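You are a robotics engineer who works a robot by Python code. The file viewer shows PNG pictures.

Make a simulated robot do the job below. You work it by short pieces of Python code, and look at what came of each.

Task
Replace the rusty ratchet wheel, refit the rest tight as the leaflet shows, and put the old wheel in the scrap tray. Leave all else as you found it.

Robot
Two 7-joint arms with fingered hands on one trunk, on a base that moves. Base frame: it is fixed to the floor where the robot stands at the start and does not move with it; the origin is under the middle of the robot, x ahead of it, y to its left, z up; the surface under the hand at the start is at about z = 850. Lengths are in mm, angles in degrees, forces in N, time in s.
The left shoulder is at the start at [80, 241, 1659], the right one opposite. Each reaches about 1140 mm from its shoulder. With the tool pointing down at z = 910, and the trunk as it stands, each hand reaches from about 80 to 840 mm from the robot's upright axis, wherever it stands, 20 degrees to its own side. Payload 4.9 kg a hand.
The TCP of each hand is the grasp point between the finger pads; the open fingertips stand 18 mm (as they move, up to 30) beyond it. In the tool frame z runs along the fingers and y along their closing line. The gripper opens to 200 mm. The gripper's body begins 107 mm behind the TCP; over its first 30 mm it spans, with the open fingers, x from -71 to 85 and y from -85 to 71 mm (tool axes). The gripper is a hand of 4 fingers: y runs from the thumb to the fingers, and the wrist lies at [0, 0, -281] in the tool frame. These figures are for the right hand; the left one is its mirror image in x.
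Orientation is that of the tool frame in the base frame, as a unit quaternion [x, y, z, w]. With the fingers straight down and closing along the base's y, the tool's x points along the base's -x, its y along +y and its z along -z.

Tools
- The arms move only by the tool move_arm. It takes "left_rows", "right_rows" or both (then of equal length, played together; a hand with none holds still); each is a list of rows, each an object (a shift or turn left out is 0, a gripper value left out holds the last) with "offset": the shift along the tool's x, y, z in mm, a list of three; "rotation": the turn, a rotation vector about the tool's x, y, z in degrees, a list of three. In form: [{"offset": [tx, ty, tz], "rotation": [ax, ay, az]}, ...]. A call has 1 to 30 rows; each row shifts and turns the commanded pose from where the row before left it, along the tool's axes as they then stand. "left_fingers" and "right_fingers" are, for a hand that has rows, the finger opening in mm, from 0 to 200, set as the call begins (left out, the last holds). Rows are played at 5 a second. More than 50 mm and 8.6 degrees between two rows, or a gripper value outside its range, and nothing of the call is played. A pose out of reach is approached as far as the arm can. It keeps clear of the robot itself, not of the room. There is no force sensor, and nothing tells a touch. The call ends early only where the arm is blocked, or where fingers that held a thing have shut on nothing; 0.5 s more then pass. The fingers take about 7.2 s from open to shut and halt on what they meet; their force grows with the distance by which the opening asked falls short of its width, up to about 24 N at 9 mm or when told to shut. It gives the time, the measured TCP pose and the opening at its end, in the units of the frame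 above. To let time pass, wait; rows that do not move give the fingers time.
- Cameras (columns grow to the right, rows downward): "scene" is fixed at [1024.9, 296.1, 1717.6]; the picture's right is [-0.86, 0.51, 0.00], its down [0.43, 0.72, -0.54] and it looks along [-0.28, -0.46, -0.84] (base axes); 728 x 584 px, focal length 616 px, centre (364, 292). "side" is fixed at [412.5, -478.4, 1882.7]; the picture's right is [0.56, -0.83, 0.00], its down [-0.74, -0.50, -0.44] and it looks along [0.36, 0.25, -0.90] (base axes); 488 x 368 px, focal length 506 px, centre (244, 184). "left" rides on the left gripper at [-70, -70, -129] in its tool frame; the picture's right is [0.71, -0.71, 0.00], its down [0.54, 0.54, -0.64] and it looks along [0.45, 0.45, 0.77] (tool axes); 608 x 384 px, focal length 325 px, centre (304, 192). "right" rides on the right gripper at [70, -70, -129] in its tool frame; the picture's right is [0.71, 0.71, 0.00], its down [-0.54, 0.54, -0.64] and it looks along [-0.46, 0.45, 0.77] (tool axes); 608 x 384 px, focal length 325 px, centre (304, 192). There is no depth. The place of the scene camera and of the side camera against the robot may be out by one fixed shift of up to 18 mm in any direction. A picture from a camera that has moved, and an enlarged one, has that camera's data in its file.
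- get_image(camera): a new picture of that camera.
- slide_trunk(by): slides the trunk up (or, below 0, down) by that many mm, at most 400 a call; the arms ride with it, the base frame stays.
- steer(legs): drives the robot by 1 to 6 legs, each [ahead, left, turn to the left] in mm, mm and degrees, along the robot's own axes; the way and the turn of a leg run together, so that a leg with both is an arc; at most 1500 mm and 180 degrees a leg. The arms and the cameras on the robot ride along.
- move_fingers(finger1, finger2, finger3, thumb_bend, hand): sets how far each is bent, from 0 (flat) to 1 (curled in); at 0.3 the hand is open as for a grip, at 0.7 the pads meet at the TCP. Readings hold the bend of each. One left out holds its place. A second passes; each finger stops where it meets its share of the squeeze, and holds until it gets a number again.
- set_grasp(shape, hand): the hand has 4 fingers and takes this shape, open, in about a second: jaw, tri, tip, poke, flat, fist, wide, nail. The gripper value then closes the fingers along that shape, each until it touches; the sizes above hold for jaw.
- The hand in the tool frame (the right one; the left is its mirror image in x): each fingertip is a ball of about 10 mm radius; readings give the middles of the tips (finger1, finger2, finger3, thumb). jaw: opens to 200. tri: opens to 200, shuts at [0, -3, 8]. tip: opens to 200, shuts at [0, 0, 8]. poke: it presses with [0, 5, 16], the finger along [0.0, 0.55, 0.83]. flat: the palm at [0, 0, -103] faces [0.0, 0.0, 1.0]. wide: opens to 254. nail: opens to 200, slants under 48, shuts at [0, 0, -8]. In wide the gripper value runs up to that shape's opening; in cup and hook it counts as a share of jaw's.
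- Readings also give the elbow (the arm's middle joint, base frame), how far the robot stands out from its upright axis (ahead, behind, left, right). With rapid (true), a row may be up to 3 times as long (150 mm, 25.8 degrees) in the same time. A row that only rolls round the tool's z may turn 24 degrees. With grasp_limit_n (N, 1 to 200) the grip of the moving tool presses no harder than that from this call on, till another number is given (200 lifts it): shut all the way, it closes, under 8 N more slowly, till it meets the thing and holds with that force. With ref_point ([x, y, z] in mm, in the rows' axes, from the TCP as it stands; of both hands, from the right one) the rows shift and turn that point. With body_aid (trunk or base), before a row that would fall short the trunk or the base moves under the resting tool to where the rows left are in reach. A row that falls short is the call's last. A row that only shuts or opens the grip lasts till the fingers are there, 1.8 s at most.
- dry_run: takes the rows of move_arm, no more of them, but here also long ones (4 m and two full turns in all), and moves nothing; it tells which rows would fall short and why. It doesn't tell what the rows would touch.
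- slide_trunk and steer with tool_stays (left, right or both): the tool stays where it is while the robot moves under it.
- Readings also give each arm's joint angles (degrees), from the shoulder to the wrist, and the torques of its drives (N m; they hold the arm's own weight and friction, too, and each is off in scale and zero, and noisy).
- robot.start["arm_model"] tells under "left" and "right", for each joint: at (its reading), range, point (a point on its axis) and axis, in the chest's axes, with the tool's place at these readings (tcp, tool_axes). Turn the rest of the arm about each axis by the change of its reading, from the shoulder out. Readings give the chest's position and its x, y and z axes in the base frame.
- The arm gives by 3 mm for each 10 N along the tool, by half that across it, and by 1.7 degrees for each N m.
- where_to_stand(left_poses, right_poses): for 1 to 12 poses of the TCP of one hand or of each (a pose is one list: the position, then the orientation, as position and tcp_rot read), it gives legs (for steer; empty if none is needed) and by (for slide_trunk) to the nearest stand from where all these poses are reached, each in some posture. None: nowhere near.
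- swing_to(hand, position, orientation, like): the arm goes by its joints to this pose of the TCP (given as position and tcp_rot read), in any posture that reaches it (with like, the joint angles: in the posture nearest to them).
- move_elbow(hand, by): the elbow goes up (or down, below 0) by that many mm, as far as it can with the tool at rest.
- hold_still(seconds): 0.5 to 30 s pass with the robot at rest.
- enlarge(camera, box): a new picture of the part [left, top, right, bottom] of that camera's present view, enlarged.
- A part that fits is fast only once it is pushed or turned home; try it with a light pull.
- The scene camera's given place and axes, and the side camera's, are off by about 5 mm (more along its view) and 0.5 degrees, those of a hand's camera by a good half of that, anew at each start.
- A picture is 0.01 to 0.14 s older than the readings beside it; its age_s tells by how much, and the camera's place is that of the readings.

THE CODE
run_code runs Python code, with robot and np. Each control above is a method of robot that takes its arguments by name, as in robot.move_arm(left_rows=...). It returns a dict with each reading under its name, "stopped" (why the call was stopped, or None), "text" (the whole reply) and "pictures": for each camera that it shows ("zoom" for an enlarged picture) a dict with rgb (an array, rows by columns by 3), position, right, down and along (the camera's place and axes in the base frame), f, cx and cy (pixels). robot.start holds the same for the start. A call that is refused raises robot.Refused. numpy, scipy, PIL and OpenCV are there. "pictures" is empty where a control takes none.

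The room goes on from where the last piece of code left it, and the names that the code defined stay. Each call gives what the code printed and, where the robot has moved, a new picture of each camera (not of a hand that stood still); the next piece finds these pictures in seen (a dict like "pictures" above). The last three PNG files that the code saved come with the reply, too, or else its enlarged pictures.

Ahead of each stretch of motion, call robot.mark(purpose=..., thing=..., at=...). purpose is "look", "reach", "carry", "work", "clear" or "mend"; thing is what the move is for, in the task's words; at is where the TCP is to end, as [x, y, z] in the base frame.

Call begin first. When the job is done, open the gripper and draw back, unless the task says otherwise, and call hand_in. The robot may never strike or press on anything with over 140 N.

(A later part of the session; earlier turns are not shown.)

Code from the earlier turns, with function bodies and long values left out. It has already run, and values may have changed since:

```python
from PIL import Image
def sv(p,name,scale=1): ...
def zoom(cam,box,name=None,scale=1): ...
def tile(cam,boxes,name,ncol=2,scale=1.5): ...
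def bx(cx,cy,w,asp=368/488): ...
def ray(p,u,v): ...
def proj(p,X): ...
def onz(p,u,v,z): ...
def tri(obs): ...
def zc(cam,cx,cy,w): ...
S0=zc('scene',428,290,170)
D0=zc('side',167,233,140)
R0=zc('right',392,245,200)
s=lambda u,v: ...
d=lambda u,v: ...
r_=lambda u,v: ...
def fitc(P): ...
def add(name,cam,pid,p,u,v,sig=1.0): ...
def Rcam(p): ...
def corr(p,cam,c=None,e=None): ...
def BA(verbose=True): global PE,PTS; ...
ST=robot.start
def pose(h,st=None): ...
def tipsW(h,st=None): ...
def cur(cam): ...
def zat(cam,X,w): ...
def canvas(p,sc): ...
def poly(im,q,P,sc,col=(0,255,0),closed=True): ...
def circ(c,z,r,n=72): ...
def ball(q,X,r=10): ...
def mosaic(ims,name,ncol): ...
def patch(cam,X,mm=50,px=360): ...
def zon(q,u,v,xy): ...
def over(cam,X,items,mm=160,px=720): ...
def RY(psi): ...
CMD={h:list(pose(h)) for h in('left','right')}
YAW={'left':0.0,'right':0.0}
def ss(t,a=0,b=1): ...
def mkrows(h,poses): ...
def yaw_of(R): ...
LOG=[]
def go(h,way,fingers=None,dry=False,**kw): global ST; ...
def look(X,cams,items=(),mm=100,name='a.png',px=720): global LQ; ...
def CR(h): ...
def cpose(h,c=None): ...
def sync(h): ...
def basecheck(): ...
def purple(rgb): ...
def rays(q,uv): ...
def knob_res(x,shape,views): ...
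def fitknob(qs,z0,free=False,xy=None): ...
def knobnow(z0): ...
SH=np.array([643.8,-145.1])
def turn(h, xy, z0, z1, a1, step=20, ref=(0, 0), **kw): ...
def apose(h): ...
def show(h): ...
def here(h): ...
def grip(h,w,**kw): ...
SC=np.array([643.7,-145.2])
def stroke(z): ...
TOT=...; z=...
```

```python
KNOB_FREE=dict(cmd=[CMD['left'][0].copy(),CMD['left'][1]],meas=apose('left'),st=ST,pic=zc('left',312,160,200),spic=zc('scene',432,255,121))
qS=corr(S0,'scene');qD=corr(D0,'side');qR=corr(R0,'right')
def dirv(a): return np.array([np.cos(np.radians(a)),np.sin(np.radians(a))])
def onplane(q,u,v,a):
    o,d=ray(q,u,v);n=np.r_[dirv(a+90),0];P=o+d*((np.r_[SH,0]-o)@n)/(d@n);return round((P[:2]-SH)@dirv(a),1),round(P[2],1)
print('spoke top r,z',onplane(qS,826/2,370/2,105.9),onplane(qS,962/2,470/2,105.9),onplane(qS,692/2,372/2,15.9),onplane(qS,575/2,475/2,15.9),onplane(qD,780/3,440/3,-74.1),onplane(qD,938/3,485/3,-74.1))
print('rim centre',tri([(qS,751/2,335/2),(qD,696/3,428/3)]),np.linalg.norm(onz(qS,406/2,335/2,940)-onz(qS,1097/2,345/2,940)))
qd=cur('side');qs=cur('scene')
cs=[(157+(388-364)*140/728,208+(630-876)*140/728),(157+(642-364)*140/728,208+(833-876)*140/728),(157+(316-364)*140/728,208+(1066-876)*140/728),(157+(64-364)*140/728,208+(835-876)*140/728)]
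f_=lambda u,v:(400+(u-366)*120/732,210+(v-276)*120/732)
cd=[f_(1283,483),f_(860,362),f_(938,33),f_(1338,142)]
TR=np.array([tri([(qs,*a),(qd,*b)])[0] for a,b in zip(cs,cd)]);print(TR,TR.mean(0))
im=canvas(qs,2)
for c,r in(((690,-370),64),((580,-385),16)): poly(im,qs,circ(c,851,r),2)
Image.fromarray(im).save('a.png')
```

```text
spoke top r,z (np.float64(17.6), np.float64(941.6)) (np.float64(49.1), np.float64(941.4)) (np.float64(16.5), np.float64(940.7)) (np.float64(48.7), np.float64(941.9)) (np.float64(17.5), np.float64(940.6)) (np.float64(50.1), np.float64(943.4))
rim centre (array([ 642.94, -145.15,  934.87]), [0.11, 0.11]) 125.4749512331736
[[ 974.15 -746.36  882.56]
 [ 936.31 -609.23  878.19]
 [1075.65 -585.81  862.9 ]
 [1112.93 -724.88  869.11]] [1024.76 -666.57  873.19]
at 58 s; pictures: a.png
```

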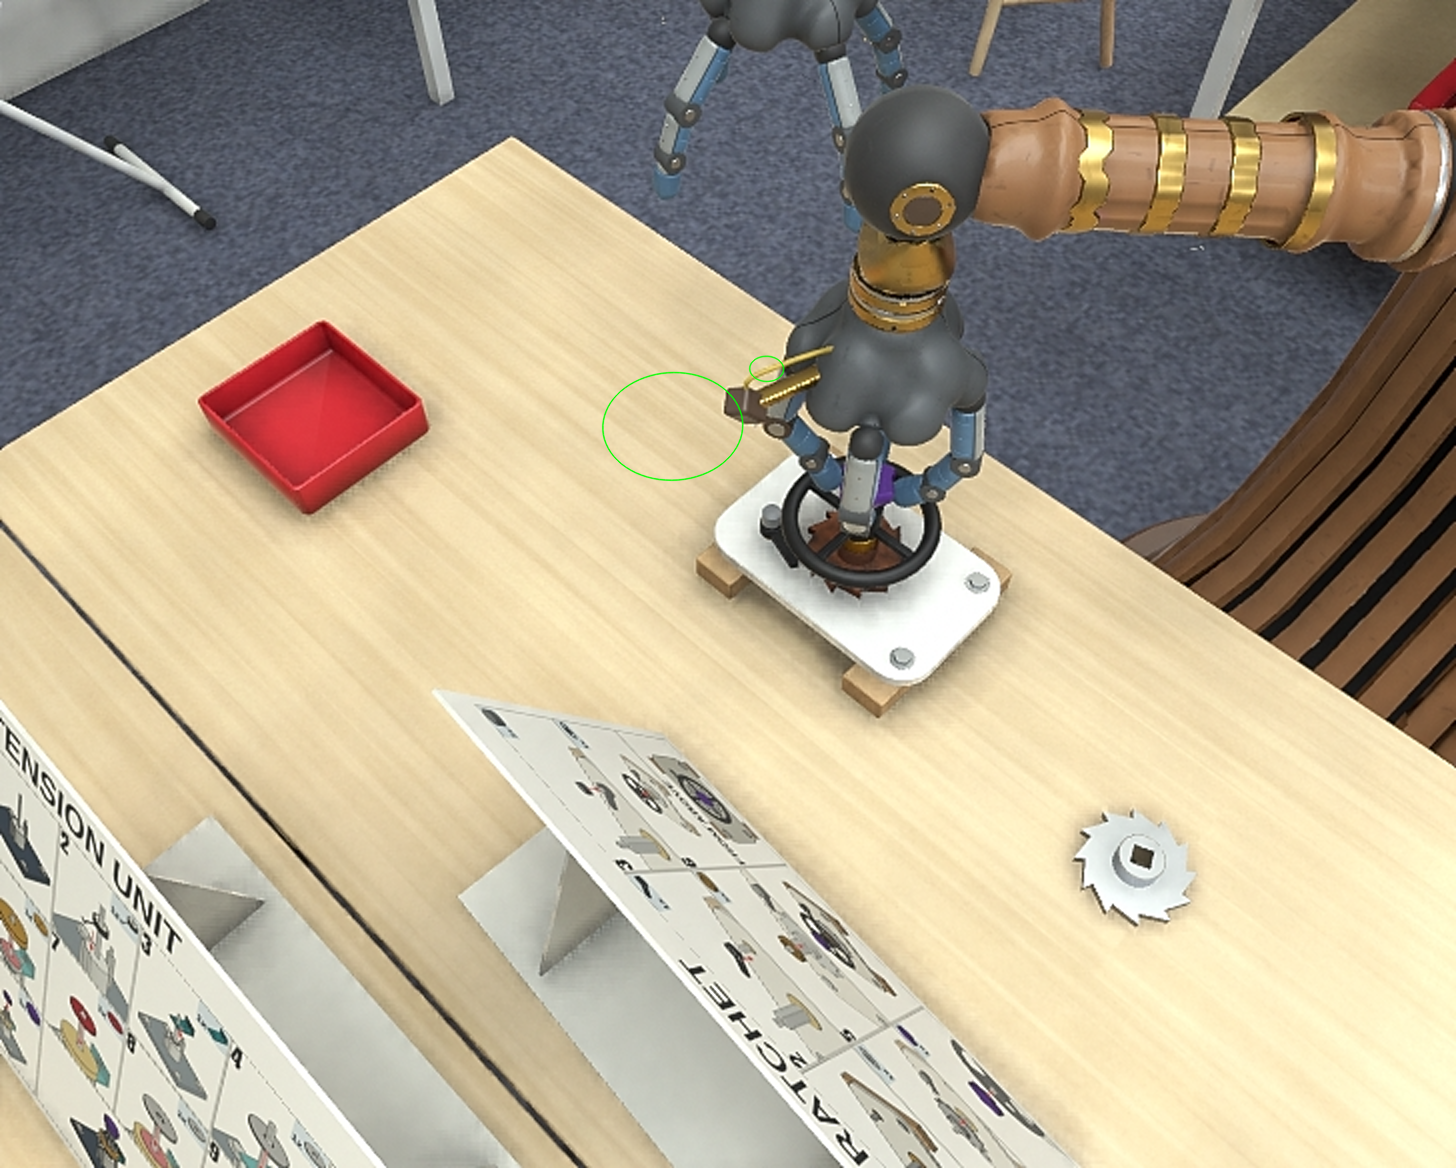

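```python
def go2(wl,wr,lf=None,rf=None,dry=False,**kw):
    global ST
    a={};PP={}
    for h,way,f in(('left',wl,lf),('right',wr,rf)):
        PP[h]=[(np.array(w[:3],float),RY(w[3]) if len(w)==4 else w[4]) for w in way];a[h+'_rows']=mkrows(h,PP[h])
        if f is not None and not dry: a[h+'_fingers']=f
    if dry: print(robot.dry_run(**a)['text']);return
    ST=robot.move_arm(**a,**kw)
    for h,way in(('left',wl),('right',wr)): CMD[h]=list(PP[h][-1]);YAW[h]=way[-1][3];LOG.append((h,PP[h][-1],ST));show(h)
CMD['right']=list(apose('right'))
pl=CMD['left'][0].copy()
robot.mark(purpose='carry',thing='knob',at=[540,440,1050])
go('left',[(*pl[:2],pl[2]+dz,44) for dz in(3,8,15,22)])
knobnow(1013)
look([*SH,975],['scene','left'],[],100)
```

```text
left t 59.6 pos [ 644.02 -143.97 1012.75] d [-0.83  0.33 -1.15] drot [ 0.19 -0.25 -0.01] open 38.9 stop None
   tips [[-26.7, 0.6, 7.5], [-1.6, 27.1, 6.6], [28.2, 0.1, 6.9], [0.4, -27.6, 8.1]] 
   q [-40.4, 30.8, 10.1, 65.6, -5.4, -95.7, 165.2] tau [0.66, 26.7, -1.77, 13.96, -0.14, -0.06, -0.11]
knob scene (array([1012.75,   52.94]), 0.37) left (array([1011.57,   55.03]), 0.19) all free (array([ 644.43, -144.12, 1012.59,   52.72]), 0.29)
at 60 s; pictures: scene, left, side, a.png
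```

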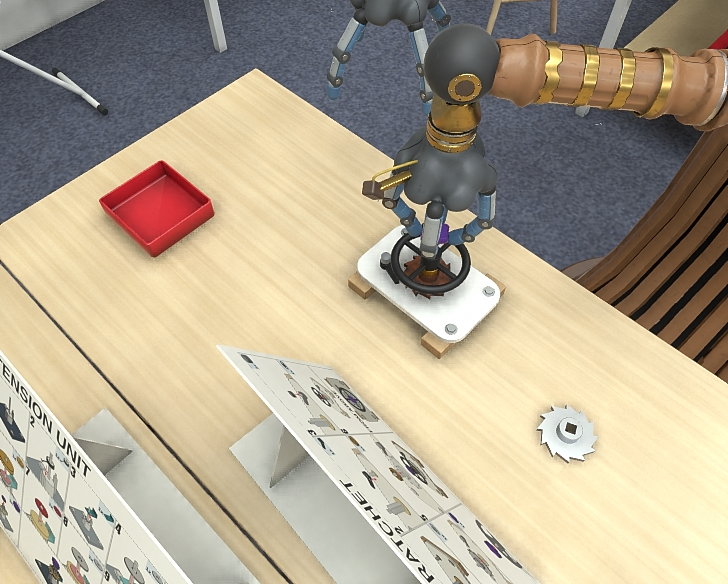

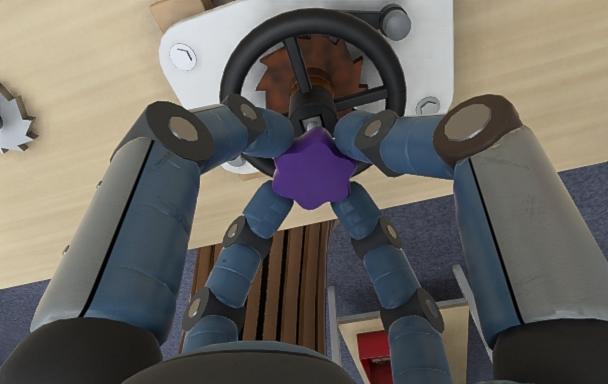

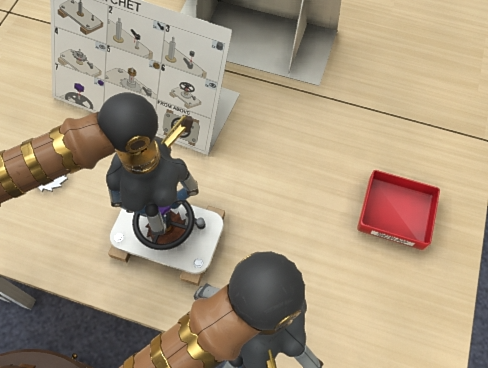

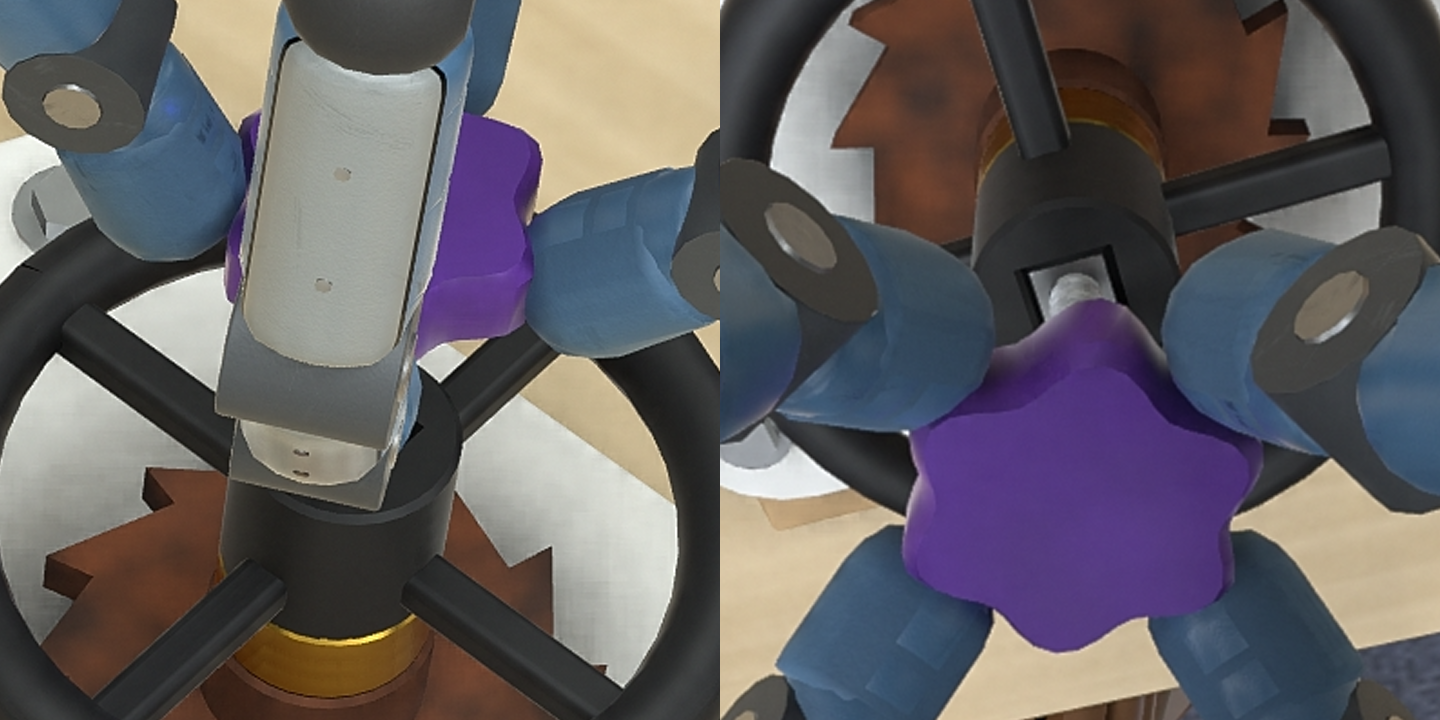

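```python
KNOB_UP=dict(cmd=[CMD['left'][0].copy(),CMD['left'][1]],meas=apose('left'),st=ST,pic=zc('left',312,140,200),spic=zc('scene',432,255,121))
pl=CMD['left'][0].copy();pr=CMD['right'][0].copy();PARK=np.array([540,440,1050.]);N=26;wl=[];wr=[]
for t in np.arange(1,N+1)/N:
    wl.append((*(pl[:2]+(PARK[:2]-pl[:2])*ss(t,0.08,0.9)),pl[2]+(PARK[2]-pl[2])*ss(t,0,0.17),44))
    wr.append((*(pr[:2]+(SH-pr[:2])*ss(t,0.35,0.95)),pr[2]+(1005-pr[2])*ss(t,0.6,1),0))
go2(wl,wr,dry=True)
robot.mark(purpose='reach',thing='hand wheel',at=[643.8,-145.1,962])
go2(wl,wr,rf=56)
look([*SH,960],['scene','side','right'],[circ(SH,960,17),circ(SH,975,4)],100)
```

```text
every row is in reach
left fingertips at the last pose, as now bent (base frame): [[558.0, 459.0, 1041.0], [520.0, 460.0, 1042.0], [518.0, 420.0, 1042.0], [558.0, 420.0, 1041.0]]
right fingertips at the last pose, as now bent (base frame): [[534.0, -144.0, 997.0], [643.0, -35.0, 997.0], [752.0, -144.0, 998.0], [643.0, -254.0, 998.0]]
left t 65.9 pos [ 537.63  440.64 1049.58] d [-2.37  0.64 -0.42] drot [ 0.14 -0.1   0.01] open 39.5 stop None
   tips [[-26.7, 0.6, 7.5], [0.3, 28.3, 6.7], [29.1, -0.9, 6.4], [0.2, -27.4, 7.1]] 
   q [-3.9, 8.0, 30.4, 104.7, -4.3, -111.1, 106.2] tau [0.4, 14.62, -1.94, 13.67, 0.03, 0.01, -0.05]
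right t 65.9 pos [ 642.55 -145.6  1005.3 ] d [-1.25 -0.5   0.3 ] drot [ 0.02  0.12 -0.  ] open 56.4 stop None
   tips [[36.5, 0.0, 7.9], [-0.6, 36.6, 7.9], [-36.6, -0.1, 8.4], [0.2, -37.1, 8.1]] 
   q [-2.5, 15.1, -9.0, 88.0, 2.4, -102.8, -78.2] tau [0.46, 23.55, 0.13, 11.71, -0.24, -0.12, -0.01]
at 66 s; pictures: scene, right, left, side, a.png
```

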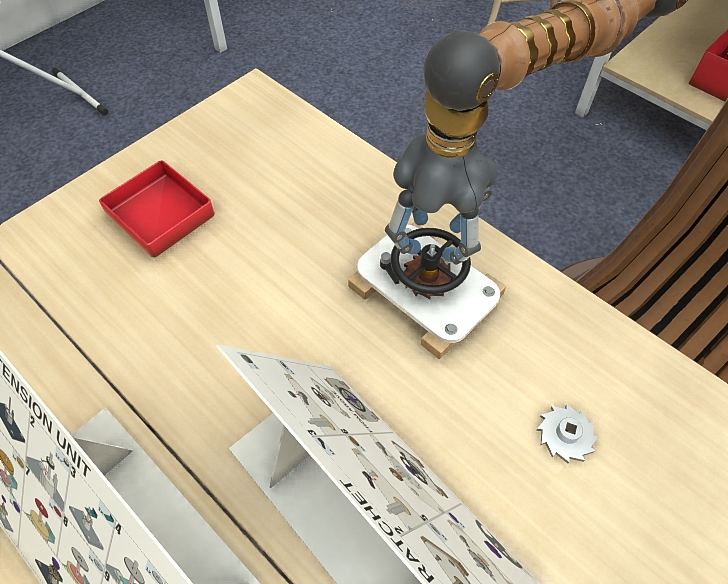

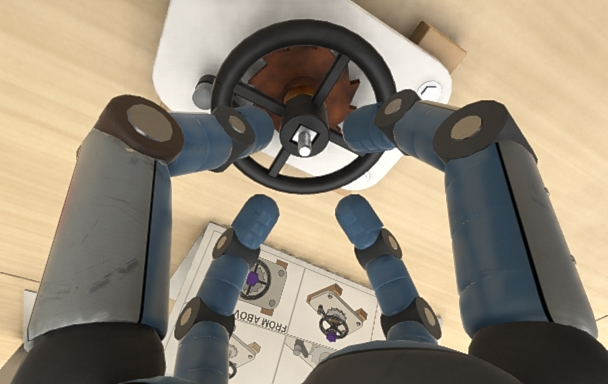

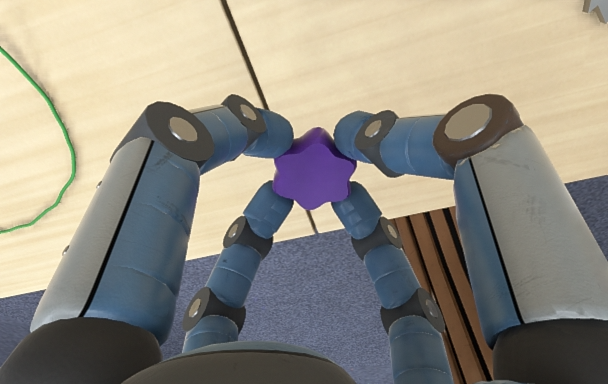

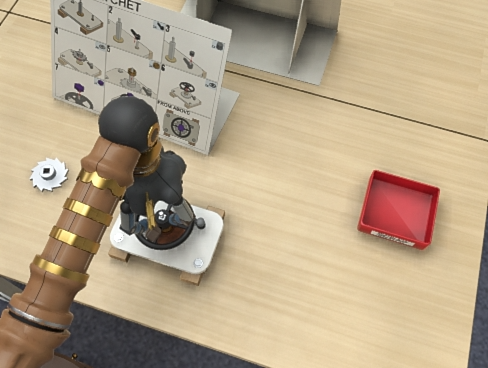

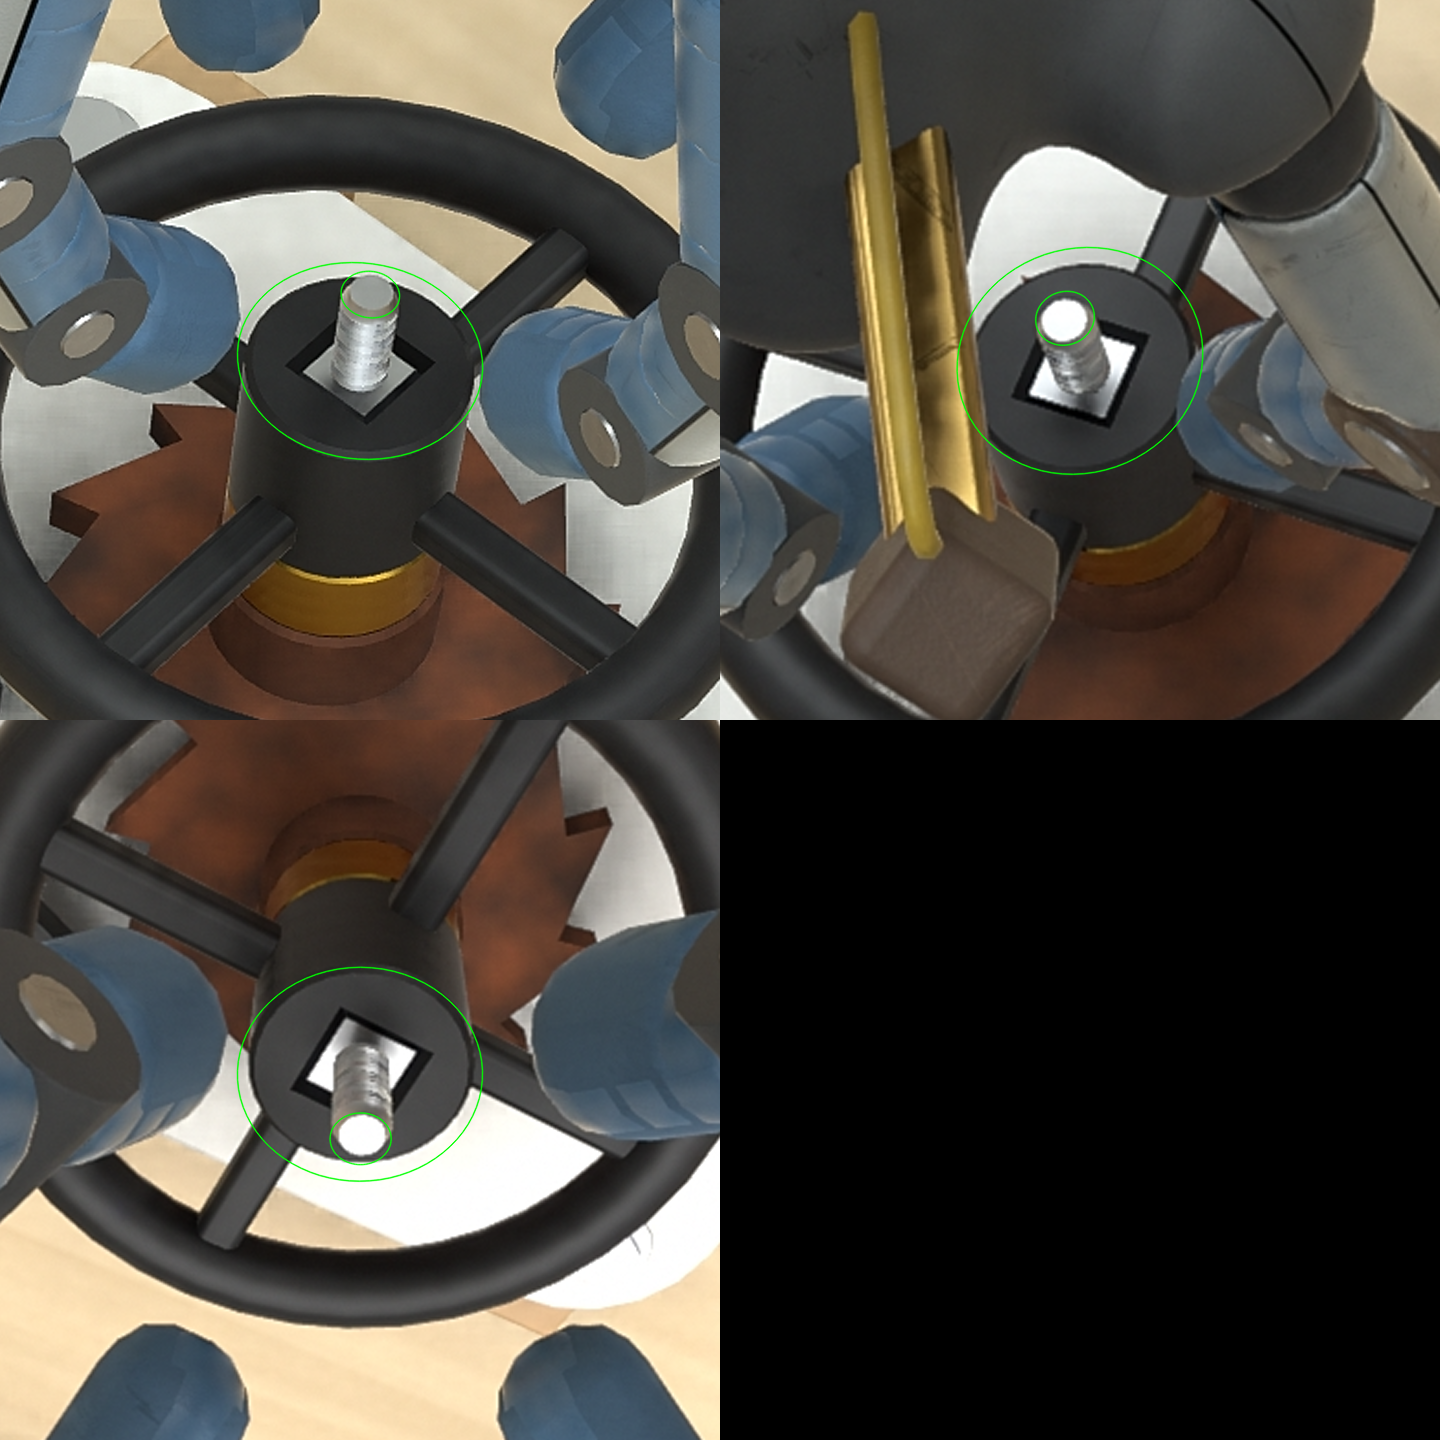

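```python
def t3(s,d=None,r=None):
    o=[(LQ['scene'],*s)] if s else []
    if d: o.append((LQ['side'],d[0]-720,d[1]))
    if r: o.append((LQ['right'],r[0],r[1]-720))
    return tri(o)
STUD=t3((369.5,294),(1065,318),(361.5,1134));print('stud',STUD);STUD=STUD[0]
Q=np.array([t3((286,366),(1149,333),(291,1089))[0],t3((368,423),None,None if True else 0) [0] if False else np.zeros(3),t3((434,363),(1012,398),(434,1048))[0],t3(None,(1112,428),(342,1007))[0]]);print(Q)
e=Q[2]-Q[0];print('diag',np.linalg.norm(e),np.degrees(np.arctan2(e[1],e[0]))-135,(Q[0]+Q[2])/2)
RC=np.array([644.6,-144.8])
robot.mark(purpose='reach',thing='hand wheel',at=[643.8,-145.1,960])
go('right',[(*RC,z,0) for z in(997,982,968,960)],fingers=48)
grip('right',0,grasp_limit_n=18)
look([*SH,955],['scene','side','right'],[circ(SH,958.5,15)],100)
```

```text
stud (array([ 643.65, -145.26,  974.71]), [0.15, 0.35, 0.35])
[[ 652.54 -150.19  958.59]
 [   0.      0.      0.  ]
 [ 634.19 -140.42  958.05]
 [ 639.51 -153.06  954.94]]
diag 20.796274430795226 16.985657360727828 [ 643.36 -145.31  958.32]
right t 67.1 pos [ 644.16 -144.62  961.17] d [-0.44  0.18  1.17] drot [ 0.01  0.09 -0.04] open 47.3 stop None
   tips [[32.3, 0.2, 7.2], [0.5, 31.5, 7.2], [-31.5, -0.1, 7.2], [0.0, -32.1, 7.9]] 
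   q [-2.6, 14.9, -9.2, 82.1, 2.4, -96.7, -78.2] tau [0.51, 22.61, 0.6, 12.61, -0.22, -0.09, 0.01]
right t 68.7 pos [ 644.05 -145.06  960.72] d [-0.55 -0.26  0.72] drot [ 0.    0.08 -0.05] open 29.7 stop None
   tips [[22.7, 0.6, 6.5], [0.4, 21.5, 6.5], [-21.8, 1.7, 6.4], [-0.5, -24.0, 8.8]] 
   q [-2.6, 14.8, -9.2, 82.1, 2.4, -96.7, -78.2] tau [0.51, 23.0, 0.16, 12.76, -0.02, -0.09, -0.01]
at 69 s; pictures: scene, right, side, a.png
```

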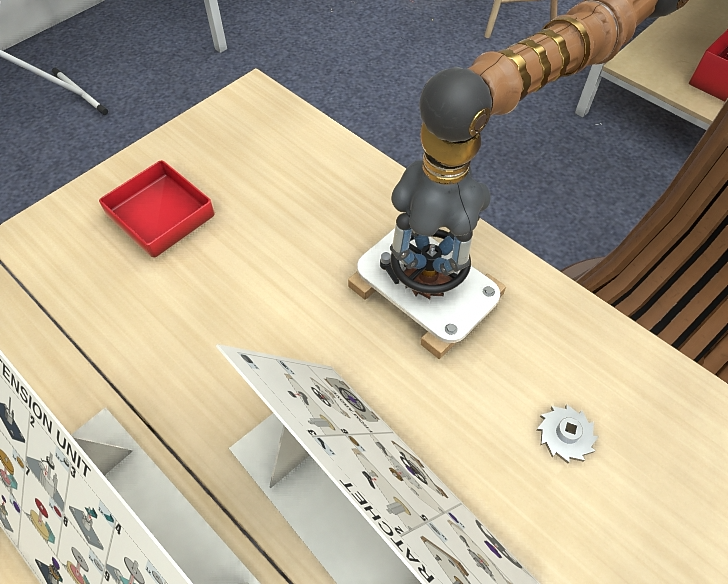

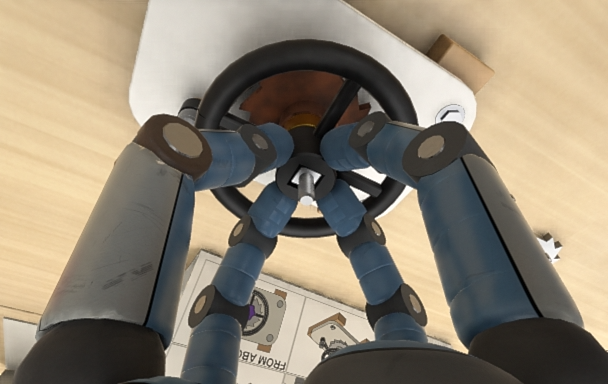

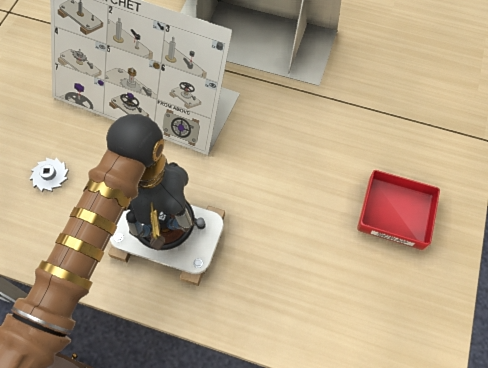

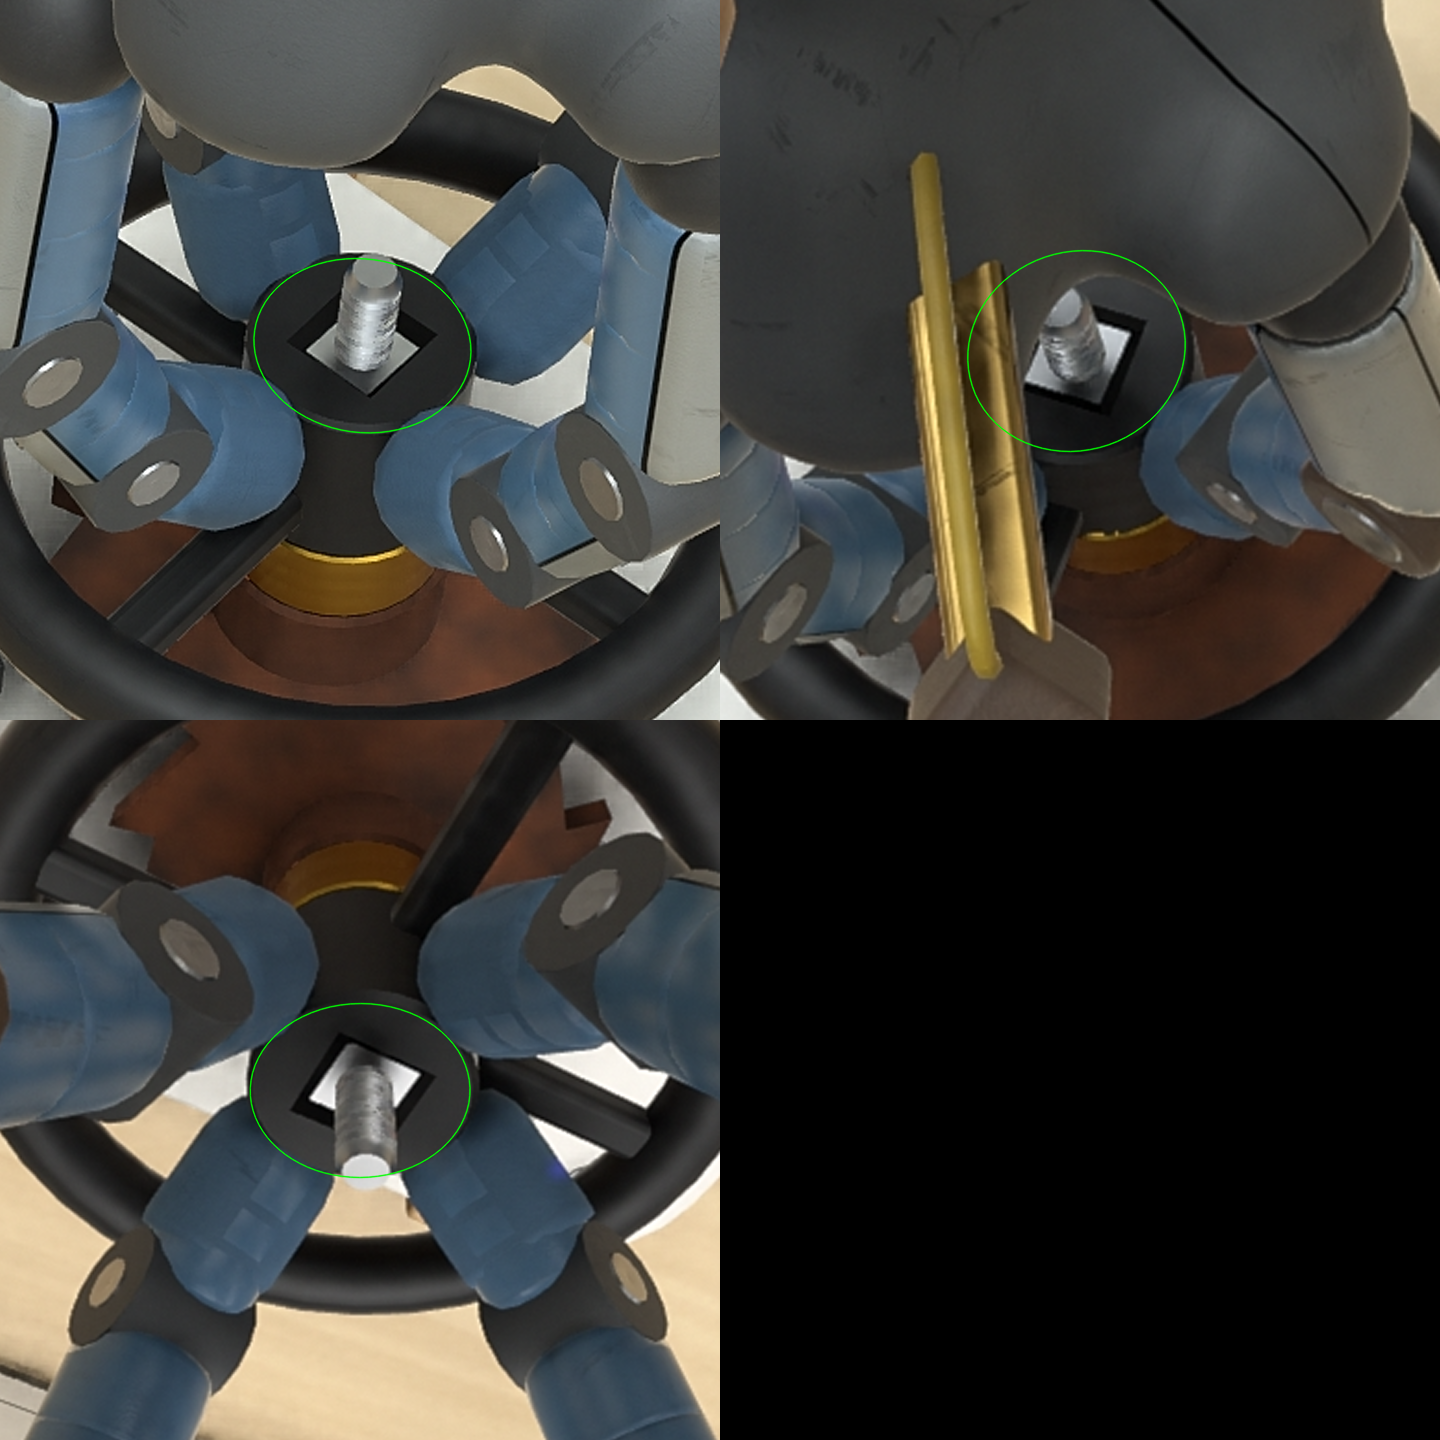

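```python
HW0=dict(meas=apose('right'),pic=zc('right',304,160,200))
robot.mark(purpose='carry',thing='hand wheel',at=[700,-365,885])
go('right',[(*RC,z,0) for z in(962,966,972,979,987,995,1004,1013,1020)])
look([*SH,985],['scene','side','right'],[circ(SH,1018.5,15)],160)
```

```text
right t 71.0 pos [ 643.44 -144.3  1020.39] d [-1.16  0.5   0.39] drot [0.04 0.1  0.01] open 29.5 stop None
   tips [[22.6, -0.1, 7.6], [0.4, 21.5, 6.5], [-22.0, -1.3, 6.6], [0.0, -23.6, 7.2]] 
   q [-2.4, 15.4, -9.2, 89.8, 2.6, -104.9, -78.0] tau [0.19, 24.81, 0.47, 12.67, -0.11, 0.01, 0.07]
at 71 s; pictures: scene, right, side, a.png
```

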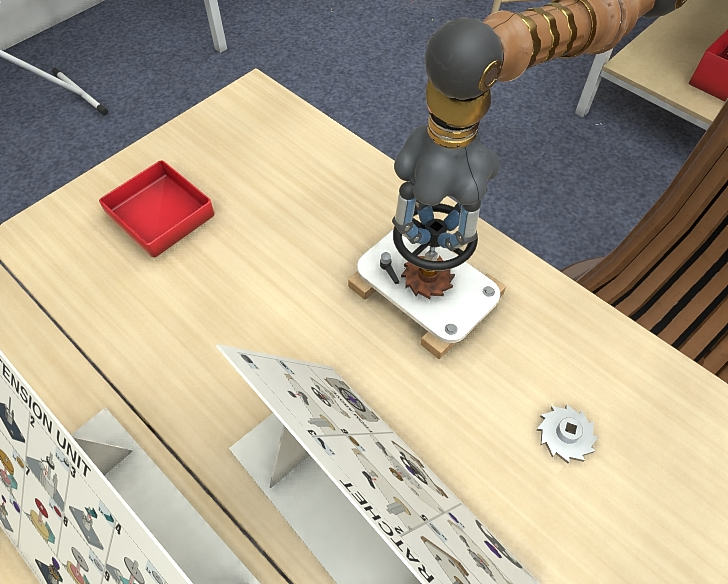

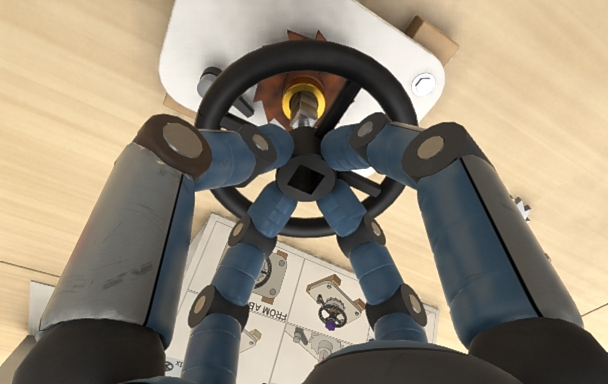

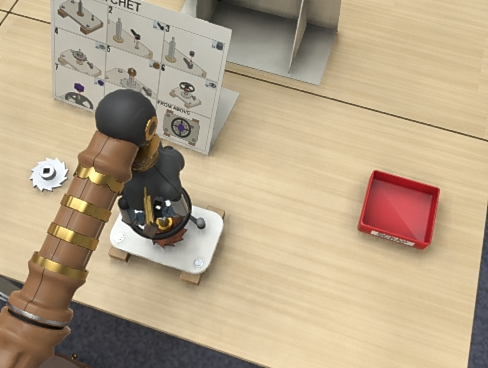

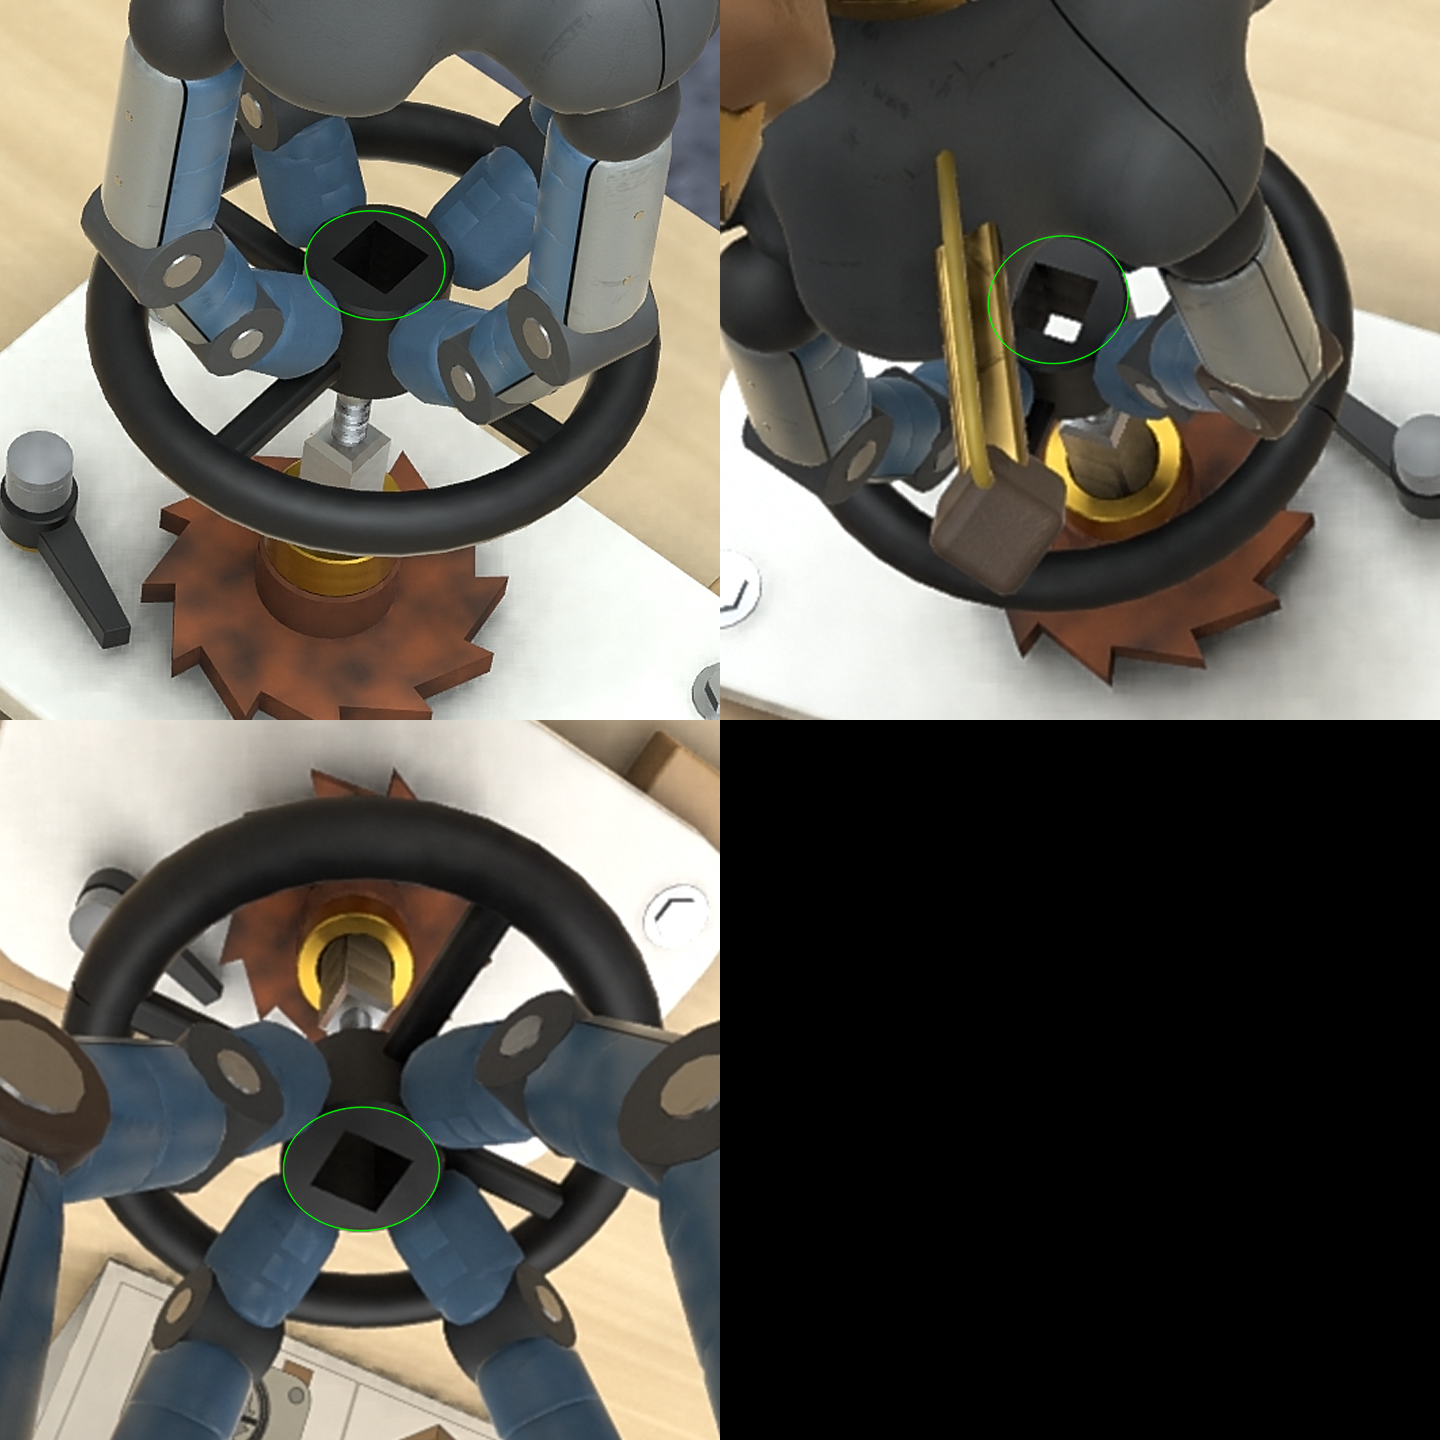

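```python
def arc(h,tgt,ztop,N,up=(0,0.3),xy=(0.2,0.8),dn=(0.7,1),yaw=None):
    p=CMD[h][0].copy();a0=YAW[h];a1=a0 if yaw is None else yaw;tgt=np.array(tgt,float);way=[]
    for t in np.arange(1,N+1)/N:
        z=p[2]+(ztop-p[2])*ss(t,*up)+(tgt[2]-ztop)*ss(t,*dn)
        way.append((*(p[:2]+(tgt[:2]-p[:2])*ss(t,*xy)),z,a0+(a1-a0)*ss(t,*xy)))
    return way
HW1=dict(meas=apose('right'),pic=zc('right',304,160,200))
PH=np.array([700,-368.])
way=arc('right',[*PH,889],1022,16,xy=(0,0.65),dn=(0.35,1))+[(*PH,886,0),(*PH,883.7,0)]
go('right',way,dry=True)
go('right',way)
look([*PH,875],['scene','side','right'],[circ(PH,882.5,15),circ(PH,850.5,16)],160)
```

```text
every row is in reach
right fingertips at the last pose, as now bent (base frame): [[676.0, -367.0, 876.0], [699.0, -346.0, 877.0], [721.0, -367.0, 877.0], [699.0, -391.0, 877.0]]
right t 75.6 pos [ 698.68 -368.03  884.18] d [-1.32 -0.03  0.48] drot [-0.2  -0.22 -0.02] open 29.1 stop None
   tips [[23.1, 0.8, 7.9], [0.1, 21.6, 7.6], [-22.6, 1.0, 6.0], [0.0, -23.6, 7.2]] 
   q [13.9, 24.5, -4.0, 57.3, 1.6, -81.4, -100.5] tau [0.37, 28.73, -0.32, 12.52, -0.31, -0.14, 0.08]
at 76 s; pictures: scene, right, side, a.png
```

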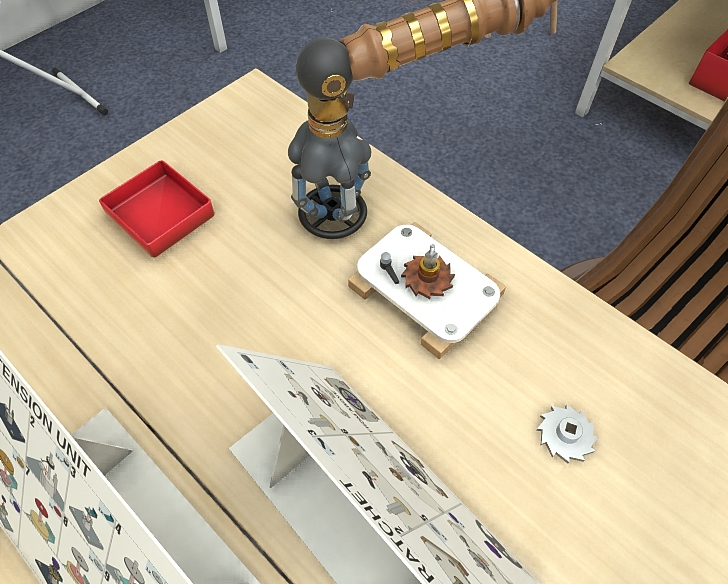

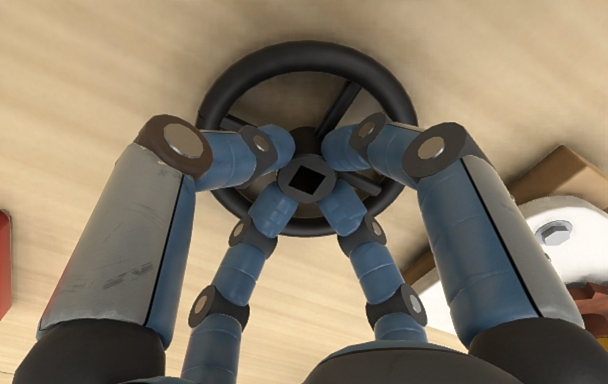

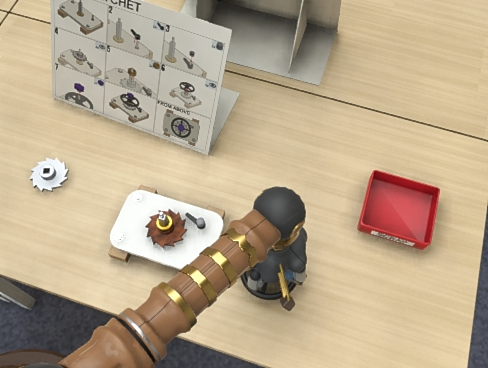

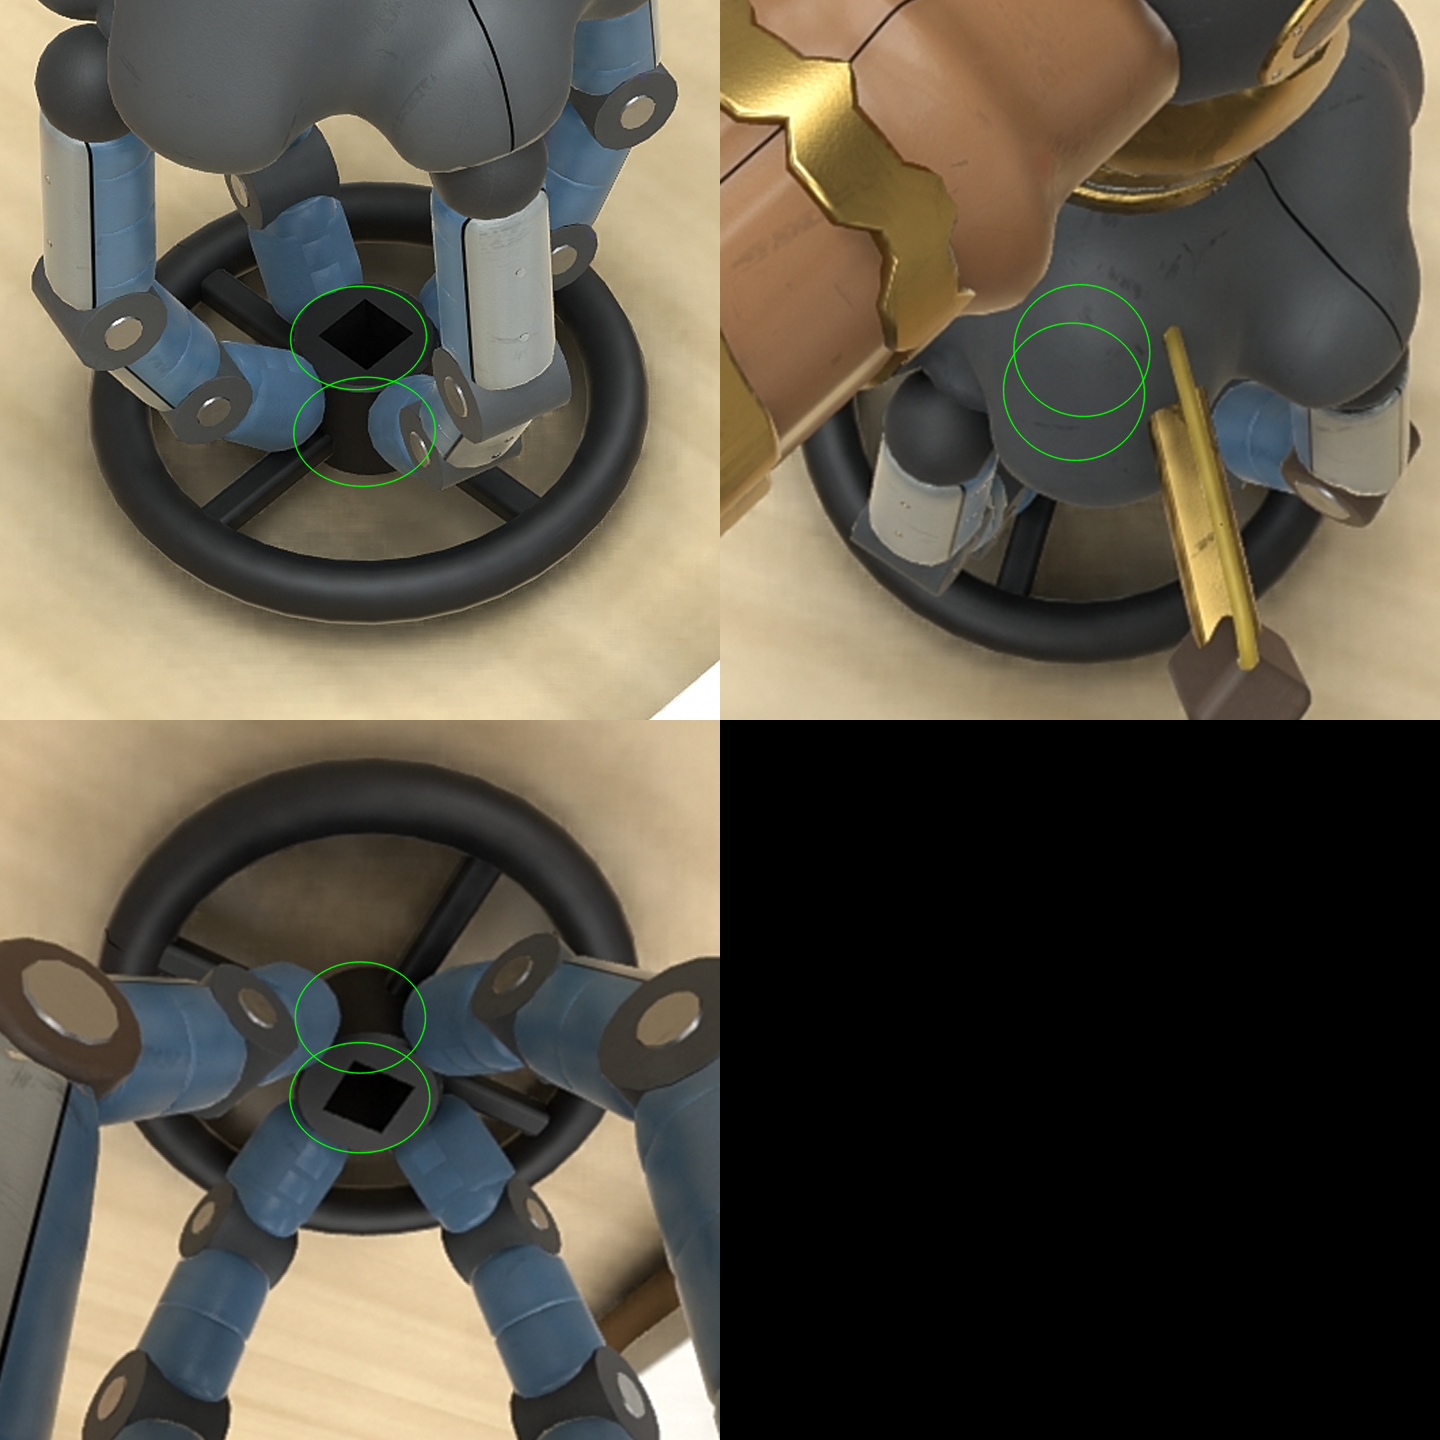

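```python
SH=np.array([643.6,-145.25])
def sq(c,z,s,a): return np.array([[*(np.array(c[:2])+s/2**.5*dirv(a+45+90*i)),z] for i in range(4)])
its=[circ(SH,926.5,15),circ(SH,914.5,16),circ(SH,898.5,17),sq(SH,955,14,15.9)]
A_=[over(c,[*SH,930],its,100) for c in('scene','side')];B_=[over(c,[*SH,930],[],100) for c in('scene','side')]
LQ={'scene':A_[0][1],'side':A_[1][1]}
mosaic([a[0] for a in B_+A_],'a.png',2)
```

```text
at 76 s; pictures: a.png
```

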